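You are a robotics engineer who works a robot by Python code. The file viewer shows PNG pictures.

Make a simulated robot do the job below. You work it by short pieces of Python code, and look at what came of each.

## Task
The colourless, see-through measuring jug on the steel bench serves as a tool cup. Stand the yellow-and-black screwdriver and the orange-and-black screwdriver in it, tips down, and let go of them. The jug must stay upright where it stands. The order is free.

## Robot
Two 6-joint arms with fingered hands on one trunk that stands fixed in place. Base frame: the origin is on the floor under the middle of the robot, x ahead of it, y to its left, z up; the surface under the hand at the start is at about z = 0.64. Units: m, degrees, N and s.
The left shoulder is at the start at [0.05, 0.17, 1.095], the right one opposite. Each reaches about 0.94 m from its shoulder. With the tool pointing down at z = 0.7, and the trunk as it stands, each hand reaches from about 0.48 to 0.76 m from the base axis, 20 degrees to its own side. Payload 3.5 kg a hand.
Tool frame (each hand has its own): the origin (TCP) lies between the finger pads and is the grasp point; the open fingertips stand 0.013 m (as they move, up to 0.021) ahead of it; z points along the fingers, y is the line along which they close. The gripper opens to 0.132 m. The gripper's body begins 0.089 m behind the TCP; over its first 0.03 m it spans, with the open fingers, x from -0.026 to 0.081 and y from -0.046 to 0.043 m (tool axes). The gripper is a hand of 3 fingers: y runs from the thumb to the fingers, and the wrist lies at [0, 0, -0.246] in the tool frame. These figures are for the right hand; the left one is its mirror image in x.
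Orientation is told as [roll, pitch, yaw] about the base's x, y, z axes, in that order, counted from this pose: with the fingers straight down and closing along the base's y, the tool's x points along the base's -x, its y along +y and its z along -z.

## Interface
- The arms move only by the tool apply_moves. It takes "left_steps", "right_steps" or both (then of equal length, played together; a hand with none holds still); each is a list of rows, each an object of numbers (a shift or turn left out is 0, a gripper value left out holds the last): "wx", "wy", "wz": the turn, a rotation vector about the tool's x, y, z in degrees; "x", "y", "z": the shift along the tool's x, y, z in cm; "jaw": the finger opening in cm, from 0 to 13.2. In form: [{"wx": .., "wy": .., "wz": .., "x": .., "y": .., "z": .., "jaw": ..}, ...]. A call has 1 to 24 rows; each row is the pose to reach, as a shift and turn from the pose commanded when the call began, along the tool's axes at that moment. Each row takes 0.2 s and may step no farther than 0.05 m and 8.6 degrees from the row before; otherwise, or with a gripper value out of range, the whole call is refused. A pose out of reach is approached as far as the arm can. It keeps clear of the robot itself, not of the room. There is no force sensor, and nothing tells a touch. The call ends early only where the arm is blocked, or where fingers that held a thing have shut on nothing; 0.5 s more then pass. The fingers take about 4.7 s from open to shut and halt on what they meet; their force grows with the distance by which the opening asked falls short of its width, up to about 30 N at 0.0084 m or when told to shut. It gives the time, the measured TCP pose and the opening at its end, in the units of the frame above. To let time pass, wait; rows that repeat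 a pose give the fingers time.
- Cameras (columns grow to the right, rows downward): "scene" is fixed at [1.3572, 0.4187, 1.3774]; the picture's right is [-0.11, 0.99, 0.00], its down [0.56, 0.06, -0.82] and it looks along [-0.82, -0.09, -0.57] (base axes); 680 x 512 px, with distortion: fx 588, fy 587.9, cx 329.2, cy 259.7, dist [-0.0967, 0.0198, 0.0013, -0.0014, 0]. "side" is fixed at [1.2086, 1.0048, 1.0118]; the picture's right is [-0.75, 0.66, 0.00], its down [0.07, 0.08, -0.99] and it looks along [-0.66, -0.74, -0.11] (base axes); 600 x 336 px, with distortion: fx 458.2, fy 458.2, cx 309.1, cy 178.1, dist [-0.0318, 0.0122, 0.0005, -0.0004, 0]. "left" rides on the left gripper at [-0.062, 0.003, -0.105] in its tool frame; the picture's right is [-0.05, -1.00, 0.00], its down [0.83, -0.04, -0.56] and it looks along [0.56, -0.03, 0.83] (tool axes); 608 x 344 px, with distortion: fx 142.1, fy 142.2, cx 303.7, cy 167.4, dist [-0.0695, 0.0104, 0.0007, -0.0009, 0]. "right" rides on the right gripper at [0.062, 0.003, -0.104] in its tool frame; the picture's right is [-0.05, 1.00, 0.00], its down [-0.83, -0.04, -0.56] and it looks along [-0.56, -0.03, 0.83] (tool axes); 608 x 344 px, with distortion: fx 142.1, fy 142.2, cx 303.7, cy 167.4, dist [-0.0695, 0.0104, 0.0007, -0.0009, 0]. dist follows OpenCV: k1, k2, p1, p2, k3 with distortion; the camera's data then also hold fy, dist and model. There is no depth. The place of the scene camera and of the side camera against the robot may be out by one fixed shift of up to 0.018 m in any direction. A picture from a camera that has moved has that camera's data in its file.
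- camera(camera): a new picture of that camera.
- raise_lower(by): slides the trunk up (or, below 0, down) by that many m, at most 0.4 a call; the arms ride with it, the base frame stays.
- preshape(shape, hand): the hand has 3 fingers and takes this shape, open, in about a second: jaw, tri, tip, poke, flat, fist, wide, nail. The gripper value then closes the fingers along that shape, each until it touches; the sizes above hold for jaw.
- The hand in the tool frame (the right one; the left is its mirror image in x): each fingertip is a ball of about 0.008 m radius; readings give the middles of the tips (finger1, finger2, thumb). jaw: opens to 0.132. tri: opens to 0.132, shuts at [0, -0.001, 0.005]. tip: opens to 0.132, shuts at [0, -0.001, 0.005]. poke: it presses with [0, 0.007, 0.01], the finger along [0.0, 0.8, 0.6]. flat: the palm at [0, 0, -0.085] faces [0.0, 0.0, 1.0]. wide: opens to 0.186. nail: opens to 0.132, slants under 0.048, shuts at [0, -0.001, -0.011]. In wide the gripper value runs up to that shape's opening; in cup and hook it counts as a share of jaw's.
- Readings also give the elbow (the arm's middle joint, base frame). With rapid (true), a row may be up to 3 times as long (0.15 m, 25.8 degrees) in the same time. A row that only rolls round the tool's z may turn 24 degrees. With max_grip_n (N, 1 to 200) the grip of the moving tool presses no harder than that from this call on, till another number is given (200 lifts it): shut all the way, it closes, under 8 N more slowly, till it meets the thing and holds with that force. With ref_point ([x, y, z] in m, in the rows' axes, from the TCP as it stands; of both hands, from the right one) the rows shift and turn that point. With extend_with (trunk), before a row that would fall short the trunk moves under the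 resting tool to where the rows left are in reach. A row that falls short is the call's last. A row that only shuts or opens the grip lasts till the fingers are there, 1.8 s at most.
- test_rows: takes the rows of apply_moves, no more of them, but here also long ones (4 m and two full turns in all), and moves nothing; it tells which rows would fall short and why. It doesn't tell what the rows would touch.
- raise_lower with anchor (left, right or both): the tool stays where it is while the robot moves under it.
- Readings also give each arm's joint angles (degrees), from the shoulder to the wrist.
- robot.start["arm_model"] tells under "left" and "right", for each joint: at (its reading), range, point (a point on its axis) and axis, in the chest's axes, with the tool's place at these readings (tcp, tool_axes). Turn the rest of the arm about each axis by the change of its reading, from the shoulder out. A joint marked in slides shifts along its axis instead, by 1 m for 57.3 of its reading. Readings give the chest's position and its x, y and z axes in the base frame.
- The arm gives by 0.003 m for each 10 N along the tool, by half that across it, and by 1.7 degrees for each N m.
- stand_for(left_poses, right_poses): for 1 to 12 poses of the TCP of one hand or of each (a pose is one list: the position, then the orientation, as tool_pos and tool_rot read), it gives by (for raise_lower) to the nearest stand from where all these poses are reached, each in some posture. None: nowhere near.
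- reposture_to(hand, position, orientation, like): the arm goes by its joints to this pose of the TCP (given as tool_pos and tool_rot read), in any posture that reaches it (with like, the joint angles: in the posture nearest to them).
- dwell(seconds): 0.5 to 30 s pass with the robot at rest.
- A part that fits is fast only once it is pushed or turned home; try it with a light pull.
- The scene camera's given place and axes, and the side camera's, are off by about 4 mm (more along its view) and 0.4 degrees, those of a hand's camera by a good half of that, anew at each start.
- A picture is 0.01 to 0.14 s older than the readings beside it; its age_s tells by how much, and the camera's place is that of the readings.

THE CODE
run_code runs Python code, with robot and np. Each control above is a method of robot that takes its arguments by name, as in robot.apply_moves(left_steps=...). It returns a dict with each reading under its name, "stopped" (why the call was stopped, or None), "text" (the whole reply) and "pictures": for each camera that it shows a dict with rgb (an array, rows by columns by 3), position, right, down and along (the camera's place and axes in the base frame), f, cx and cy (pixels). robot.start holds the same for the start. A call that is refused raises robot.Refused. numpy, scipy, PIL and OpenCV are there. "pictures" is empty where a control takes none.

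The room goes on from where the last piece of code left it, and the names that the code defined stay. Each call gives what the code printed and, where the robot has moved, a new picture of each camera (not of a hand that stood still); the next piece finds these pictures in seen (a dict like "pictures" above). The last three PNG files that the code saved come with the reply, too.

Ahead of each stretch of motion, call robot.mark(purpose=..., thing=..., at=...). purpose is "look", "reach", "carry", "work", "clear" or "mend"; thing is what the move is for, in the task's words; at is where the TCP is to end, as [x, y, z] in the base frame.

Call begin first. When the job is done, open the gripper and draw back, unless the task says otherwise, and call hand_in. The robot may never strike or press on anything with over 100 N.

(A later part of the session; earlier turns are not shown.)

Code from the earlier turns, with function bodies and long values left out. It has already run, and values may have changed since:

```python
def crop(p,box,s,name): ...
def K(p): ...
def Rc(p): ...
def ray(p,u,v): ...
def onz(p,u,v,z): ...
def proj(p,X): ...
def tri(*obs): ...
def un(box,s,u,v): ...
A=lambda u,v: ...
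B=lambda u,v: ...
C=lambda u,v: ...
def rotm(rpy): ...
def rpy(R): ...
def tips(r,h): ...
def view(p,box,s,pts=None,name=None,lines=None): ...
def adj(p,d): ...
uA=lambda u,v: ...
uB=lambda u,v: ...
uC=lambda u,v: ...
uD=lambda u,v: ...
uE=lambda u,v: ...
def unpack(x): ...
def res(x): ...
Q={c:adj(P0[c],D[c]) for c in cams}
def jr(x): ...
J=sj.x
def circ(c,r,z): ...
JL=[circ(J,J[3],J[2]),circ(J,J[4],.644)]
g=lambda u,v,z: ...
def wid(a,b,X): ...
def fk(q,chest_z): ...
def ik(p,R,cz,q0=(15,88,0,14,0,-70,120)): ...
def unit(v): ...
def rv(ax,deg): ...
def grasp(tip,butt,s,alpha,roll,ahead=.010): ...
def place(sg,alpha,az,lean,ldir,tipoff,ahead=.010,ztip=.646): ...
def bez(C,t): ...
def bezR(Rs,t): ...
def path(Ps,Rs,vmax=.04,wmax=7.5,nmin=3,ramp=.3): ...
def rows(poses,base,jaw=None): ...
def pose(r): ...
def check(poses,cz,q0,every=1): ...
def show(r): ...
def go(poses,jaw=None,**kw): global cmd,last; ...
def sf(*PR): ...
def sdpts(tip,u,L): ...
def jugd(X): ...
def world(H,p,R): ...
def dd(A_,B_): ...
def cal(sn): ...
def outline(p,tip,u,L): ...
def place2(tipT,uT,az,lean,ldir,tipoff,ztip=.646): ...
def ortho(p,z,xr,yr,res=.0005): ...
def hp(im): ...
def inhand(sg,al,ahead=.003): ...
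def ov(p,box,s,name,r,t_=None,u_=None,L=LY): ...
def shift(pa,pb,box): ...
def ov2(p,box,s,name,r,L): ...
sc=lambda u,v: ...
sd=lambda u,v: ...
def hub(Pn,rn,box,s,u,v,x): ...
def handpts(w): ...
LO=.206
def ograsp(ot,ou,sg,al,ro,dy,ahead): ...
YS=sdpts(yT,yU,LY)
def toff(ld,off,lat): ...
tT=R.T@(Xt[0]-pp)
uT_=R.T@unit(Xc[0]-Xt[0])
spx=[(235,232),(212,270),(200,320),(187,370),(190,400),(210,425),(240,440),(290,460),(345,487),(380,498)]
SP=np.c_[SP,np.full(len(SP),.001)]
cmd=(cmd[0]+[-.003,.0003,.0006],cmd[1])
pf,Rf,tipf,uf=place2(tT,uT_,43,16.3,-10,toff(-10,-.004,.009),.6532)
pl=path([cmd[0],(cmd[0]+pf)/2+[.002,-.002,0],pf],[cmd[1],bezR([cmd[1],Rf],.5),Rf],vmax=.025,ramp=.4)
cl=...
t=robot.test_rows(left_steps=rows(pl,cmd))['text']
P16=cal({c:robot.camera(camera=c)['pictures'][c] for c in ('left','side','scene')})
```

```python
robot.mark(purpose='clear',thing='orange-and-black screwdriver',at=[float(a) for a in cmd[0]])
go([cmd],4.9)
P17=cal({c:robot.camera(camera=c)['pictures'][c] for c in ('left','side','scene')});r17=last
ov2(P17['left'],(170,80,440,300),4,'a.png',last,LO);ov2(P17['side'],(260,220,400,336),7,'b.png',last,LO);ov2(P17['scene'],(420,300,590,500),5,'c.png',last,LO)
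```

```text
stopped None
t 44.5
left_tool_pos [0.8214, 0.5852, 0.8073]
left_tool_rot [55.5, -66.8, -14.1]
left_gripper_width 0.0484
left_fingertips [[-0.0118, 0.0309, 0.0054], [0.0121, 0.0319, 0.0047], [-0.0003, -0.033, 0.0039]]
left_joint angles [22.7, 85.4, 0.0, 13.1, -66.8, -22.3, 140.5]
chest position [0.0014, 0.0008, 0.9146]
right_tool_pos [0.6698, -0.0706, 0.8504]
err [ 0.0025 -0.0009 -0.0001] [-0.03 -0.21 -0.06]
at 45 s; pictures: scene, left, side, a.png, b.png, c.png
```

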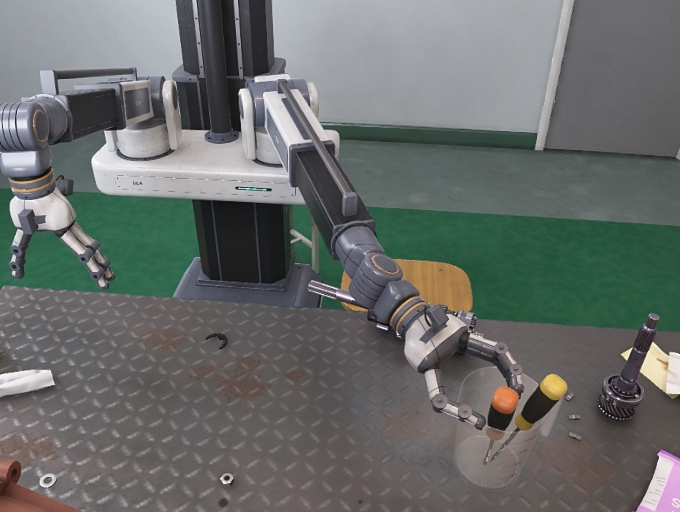

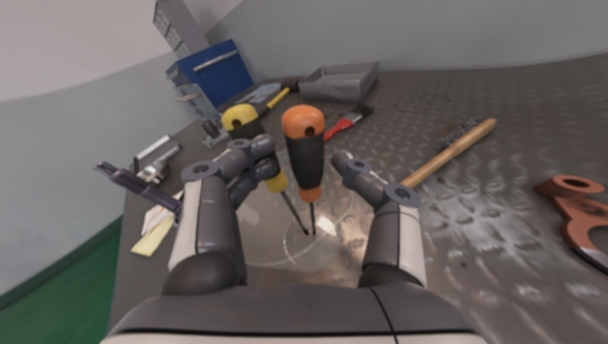

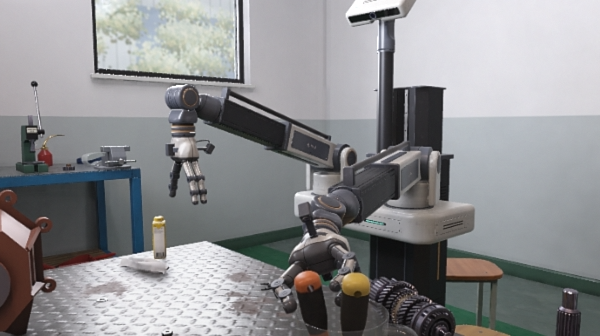

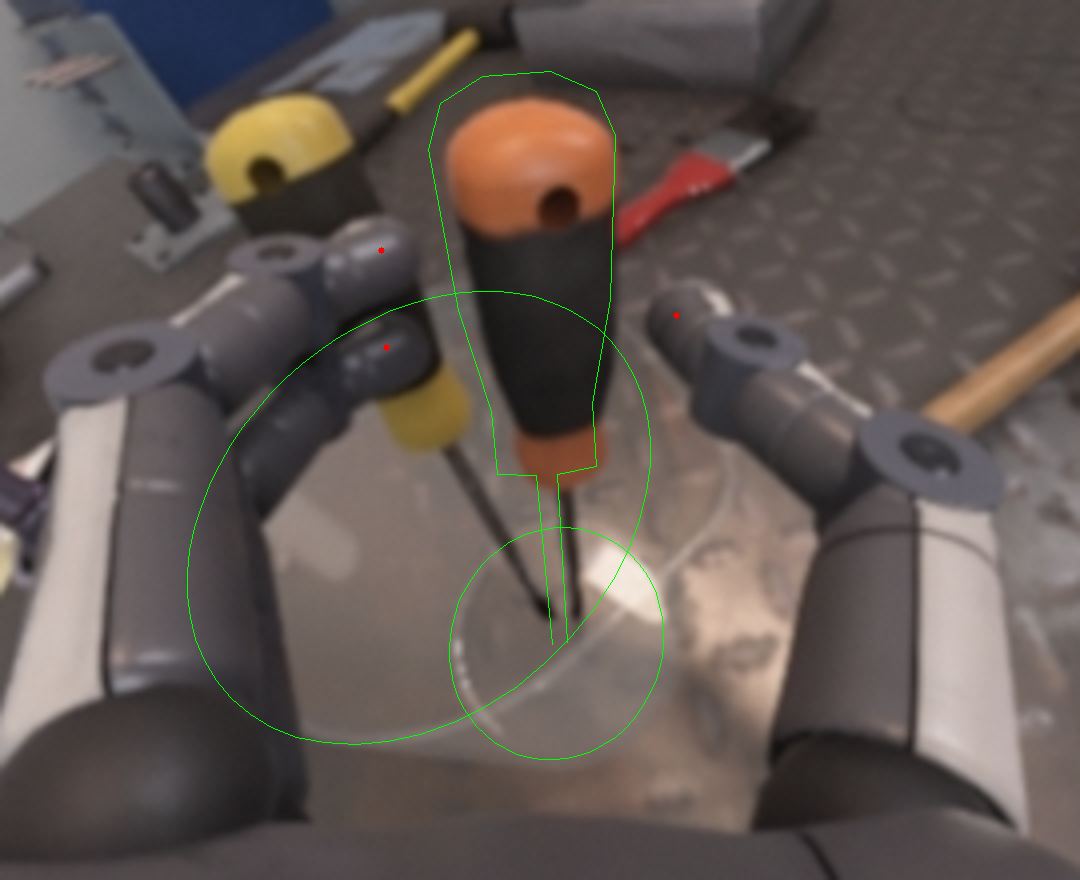

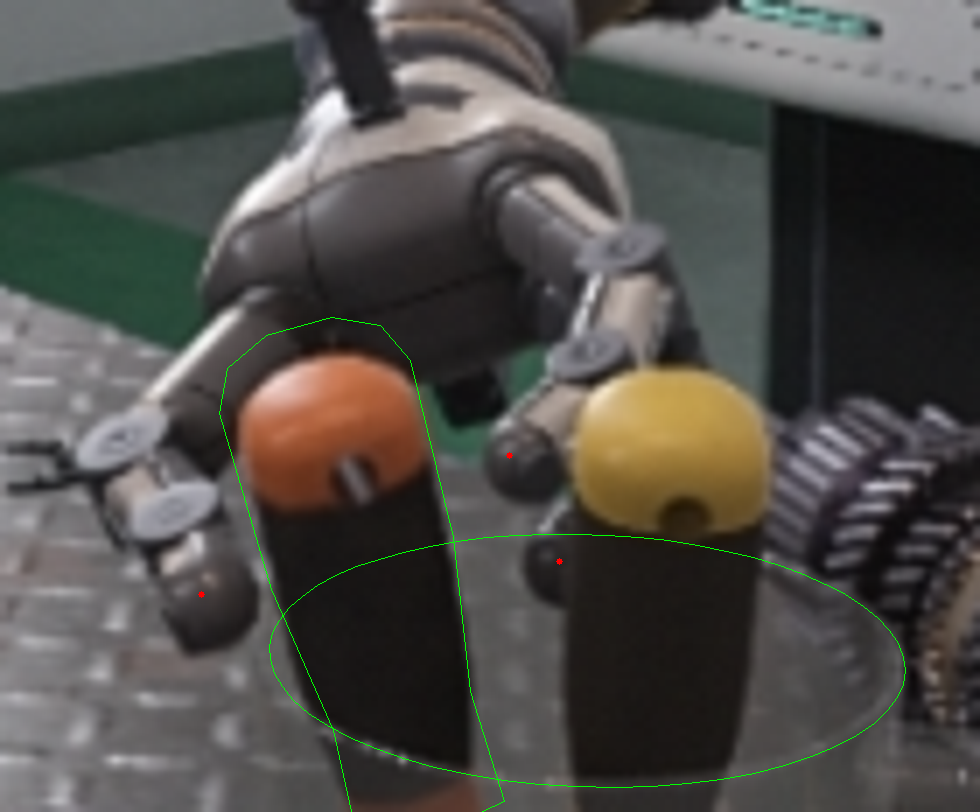

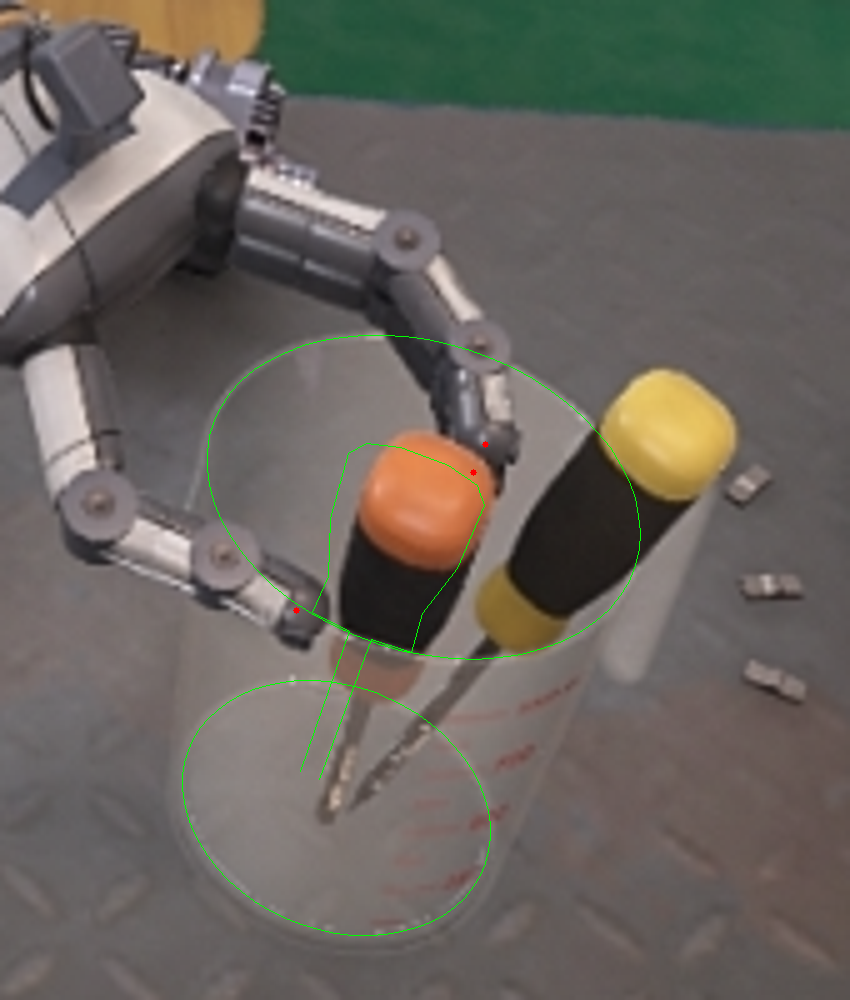

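```python
cmd=(cmd[0]+[.002,-.001,0],cmd[1]);p0_,R0_=cmd
a=(P17['scene'],*un((420,300),5,326,823));b=(P17['left'],*un((170,80),4,576,620));oT=tri(a,b)[0]
a=(P17['scene'],*un((420,300),5,426,500));b=(P17['side'],*un((260,220),7,333,435));oC=tri(a,b)[0];OS=sdpts(oT,unit(oC-oT),LO);print(oT,oC)
pe=p0_-R0_[:,2]*.16+[0,0,.10]
pl=path([p0_,p0_-R0_[:,2]*.06-R0_[:,0]*.04,pe],[R0_,R0_,R0_],vmax=.035)
jw=[4.9]*3+list(np.minimum(9,4.9+.6*np.arange(1,len(pl)-2)))
cl=np.array([(jugd(H),dd(H,YS),dd(H,OS),dd(H,SP)) for H in [world(handpts(j/100),p,R) for (p,R),j in zip([cmd]+pl,[4.9]+jw)]]);print(cl.round(3))
t=robot.test_rows(left_steps=rows(pl,cmd,jw))['text'];print(t)
robot.mark(purpose='clear',thing='orange-and-black screwdriver',at=[float(a) for a in pe])
if t.startswith('every row') and cl[1:].min()>.003:
    go(pl,jw)
    P18=cal({c:robot.camera(camera=c)['pictures'][c] for c in ('left','side','scene')})
    view(P18['scene'],(420,330,620,510),5,None,'a.png',JL);view(P18['side'],(260,220,400,336),7,None,'b.png',JL)
```

```text
[0.7955 0.6004 0.6453] [0.8362 0.5911 0.8314]
[[0.008 0.009 0.006 0.005]
 [0.014 0.019 0.009 0.011]
 [0.03  0.039 0.022 0.026]
 [0.055 0.068 0.045 0.05 ]
 [0.082 0.098 0.075 0.078]
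 [0.11  0.13  0.107 0.108]
 [0.139 0.163 0.139 0.138]
 [0.16  0.186 0.162 0.159]
 [0.17  0.197 0.173 0.169]]
every row is in reach
left fingertips at the last pose, as now bent (base frame): [[0.697, 0.503, 0.962], [0.688, 0.505, 0.94], [0.731, 0.456, 0.93]]
stopped None
t 46.6
left_tool_pos [0.707, 0.4791, 0.9428]
left_tool_rot [55.5, -66.8, -14.1]
left_gripper_width 0.0771
left_fingertips [[-0.0119, 0.0469, 0.0053], [0.0118, 0.0466, 0.005], [0.0002, -0.048, 0.0041]]
left_joint angles [16.4, 99.4, 0.0, 5.2, -50.9, -35.1, 122.3]
chest position [0.0013, 0.0007, 0.9146]
right_tool_pos [0.6698, -0.0707, 0.8504]
err [-0.0013  0.0017 -0.0006] [-0.03 -0.21 -0.06]
at 47 s; pictures: scene, left, side, a.png, b.png
```

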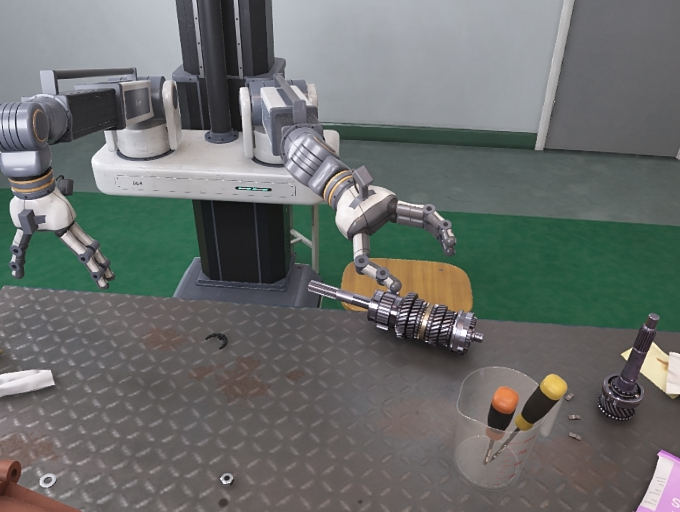

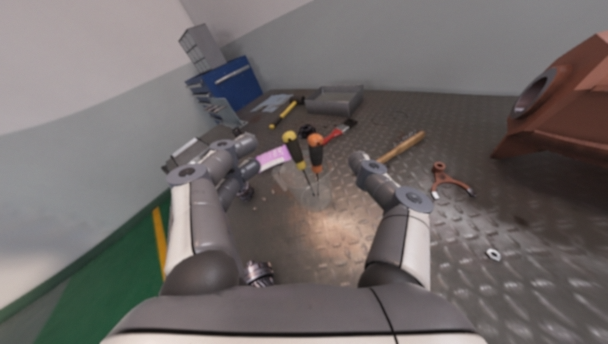

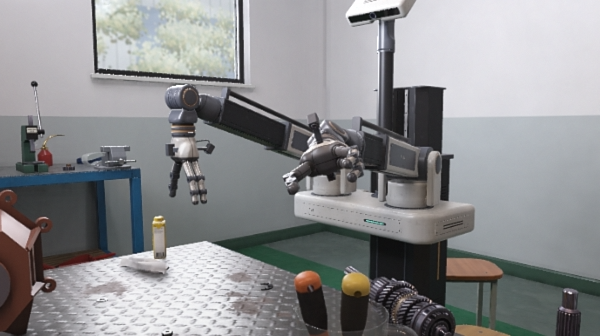

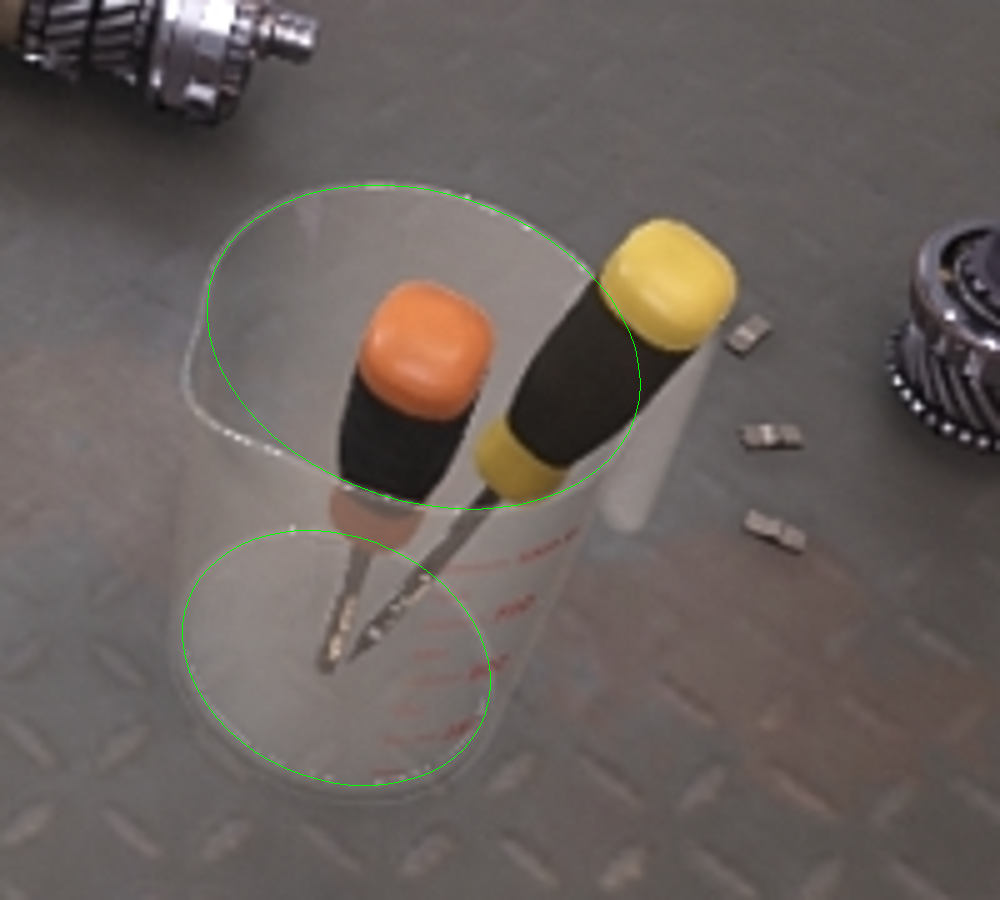

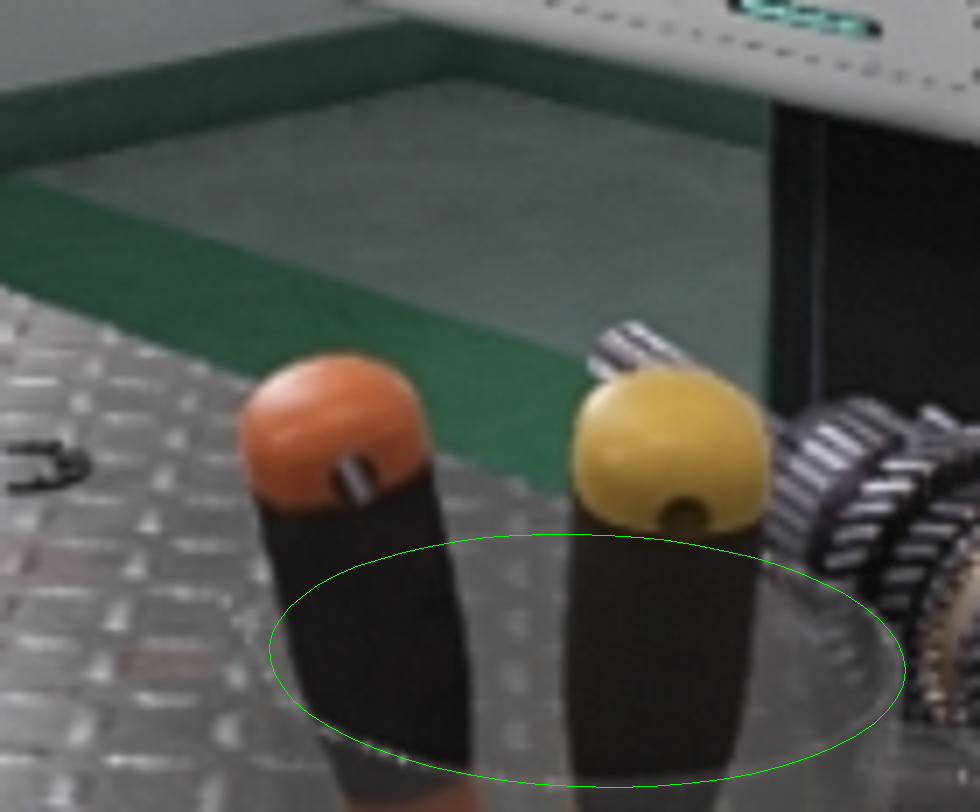

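Request:
hand_in()

```text
Handed in.
```

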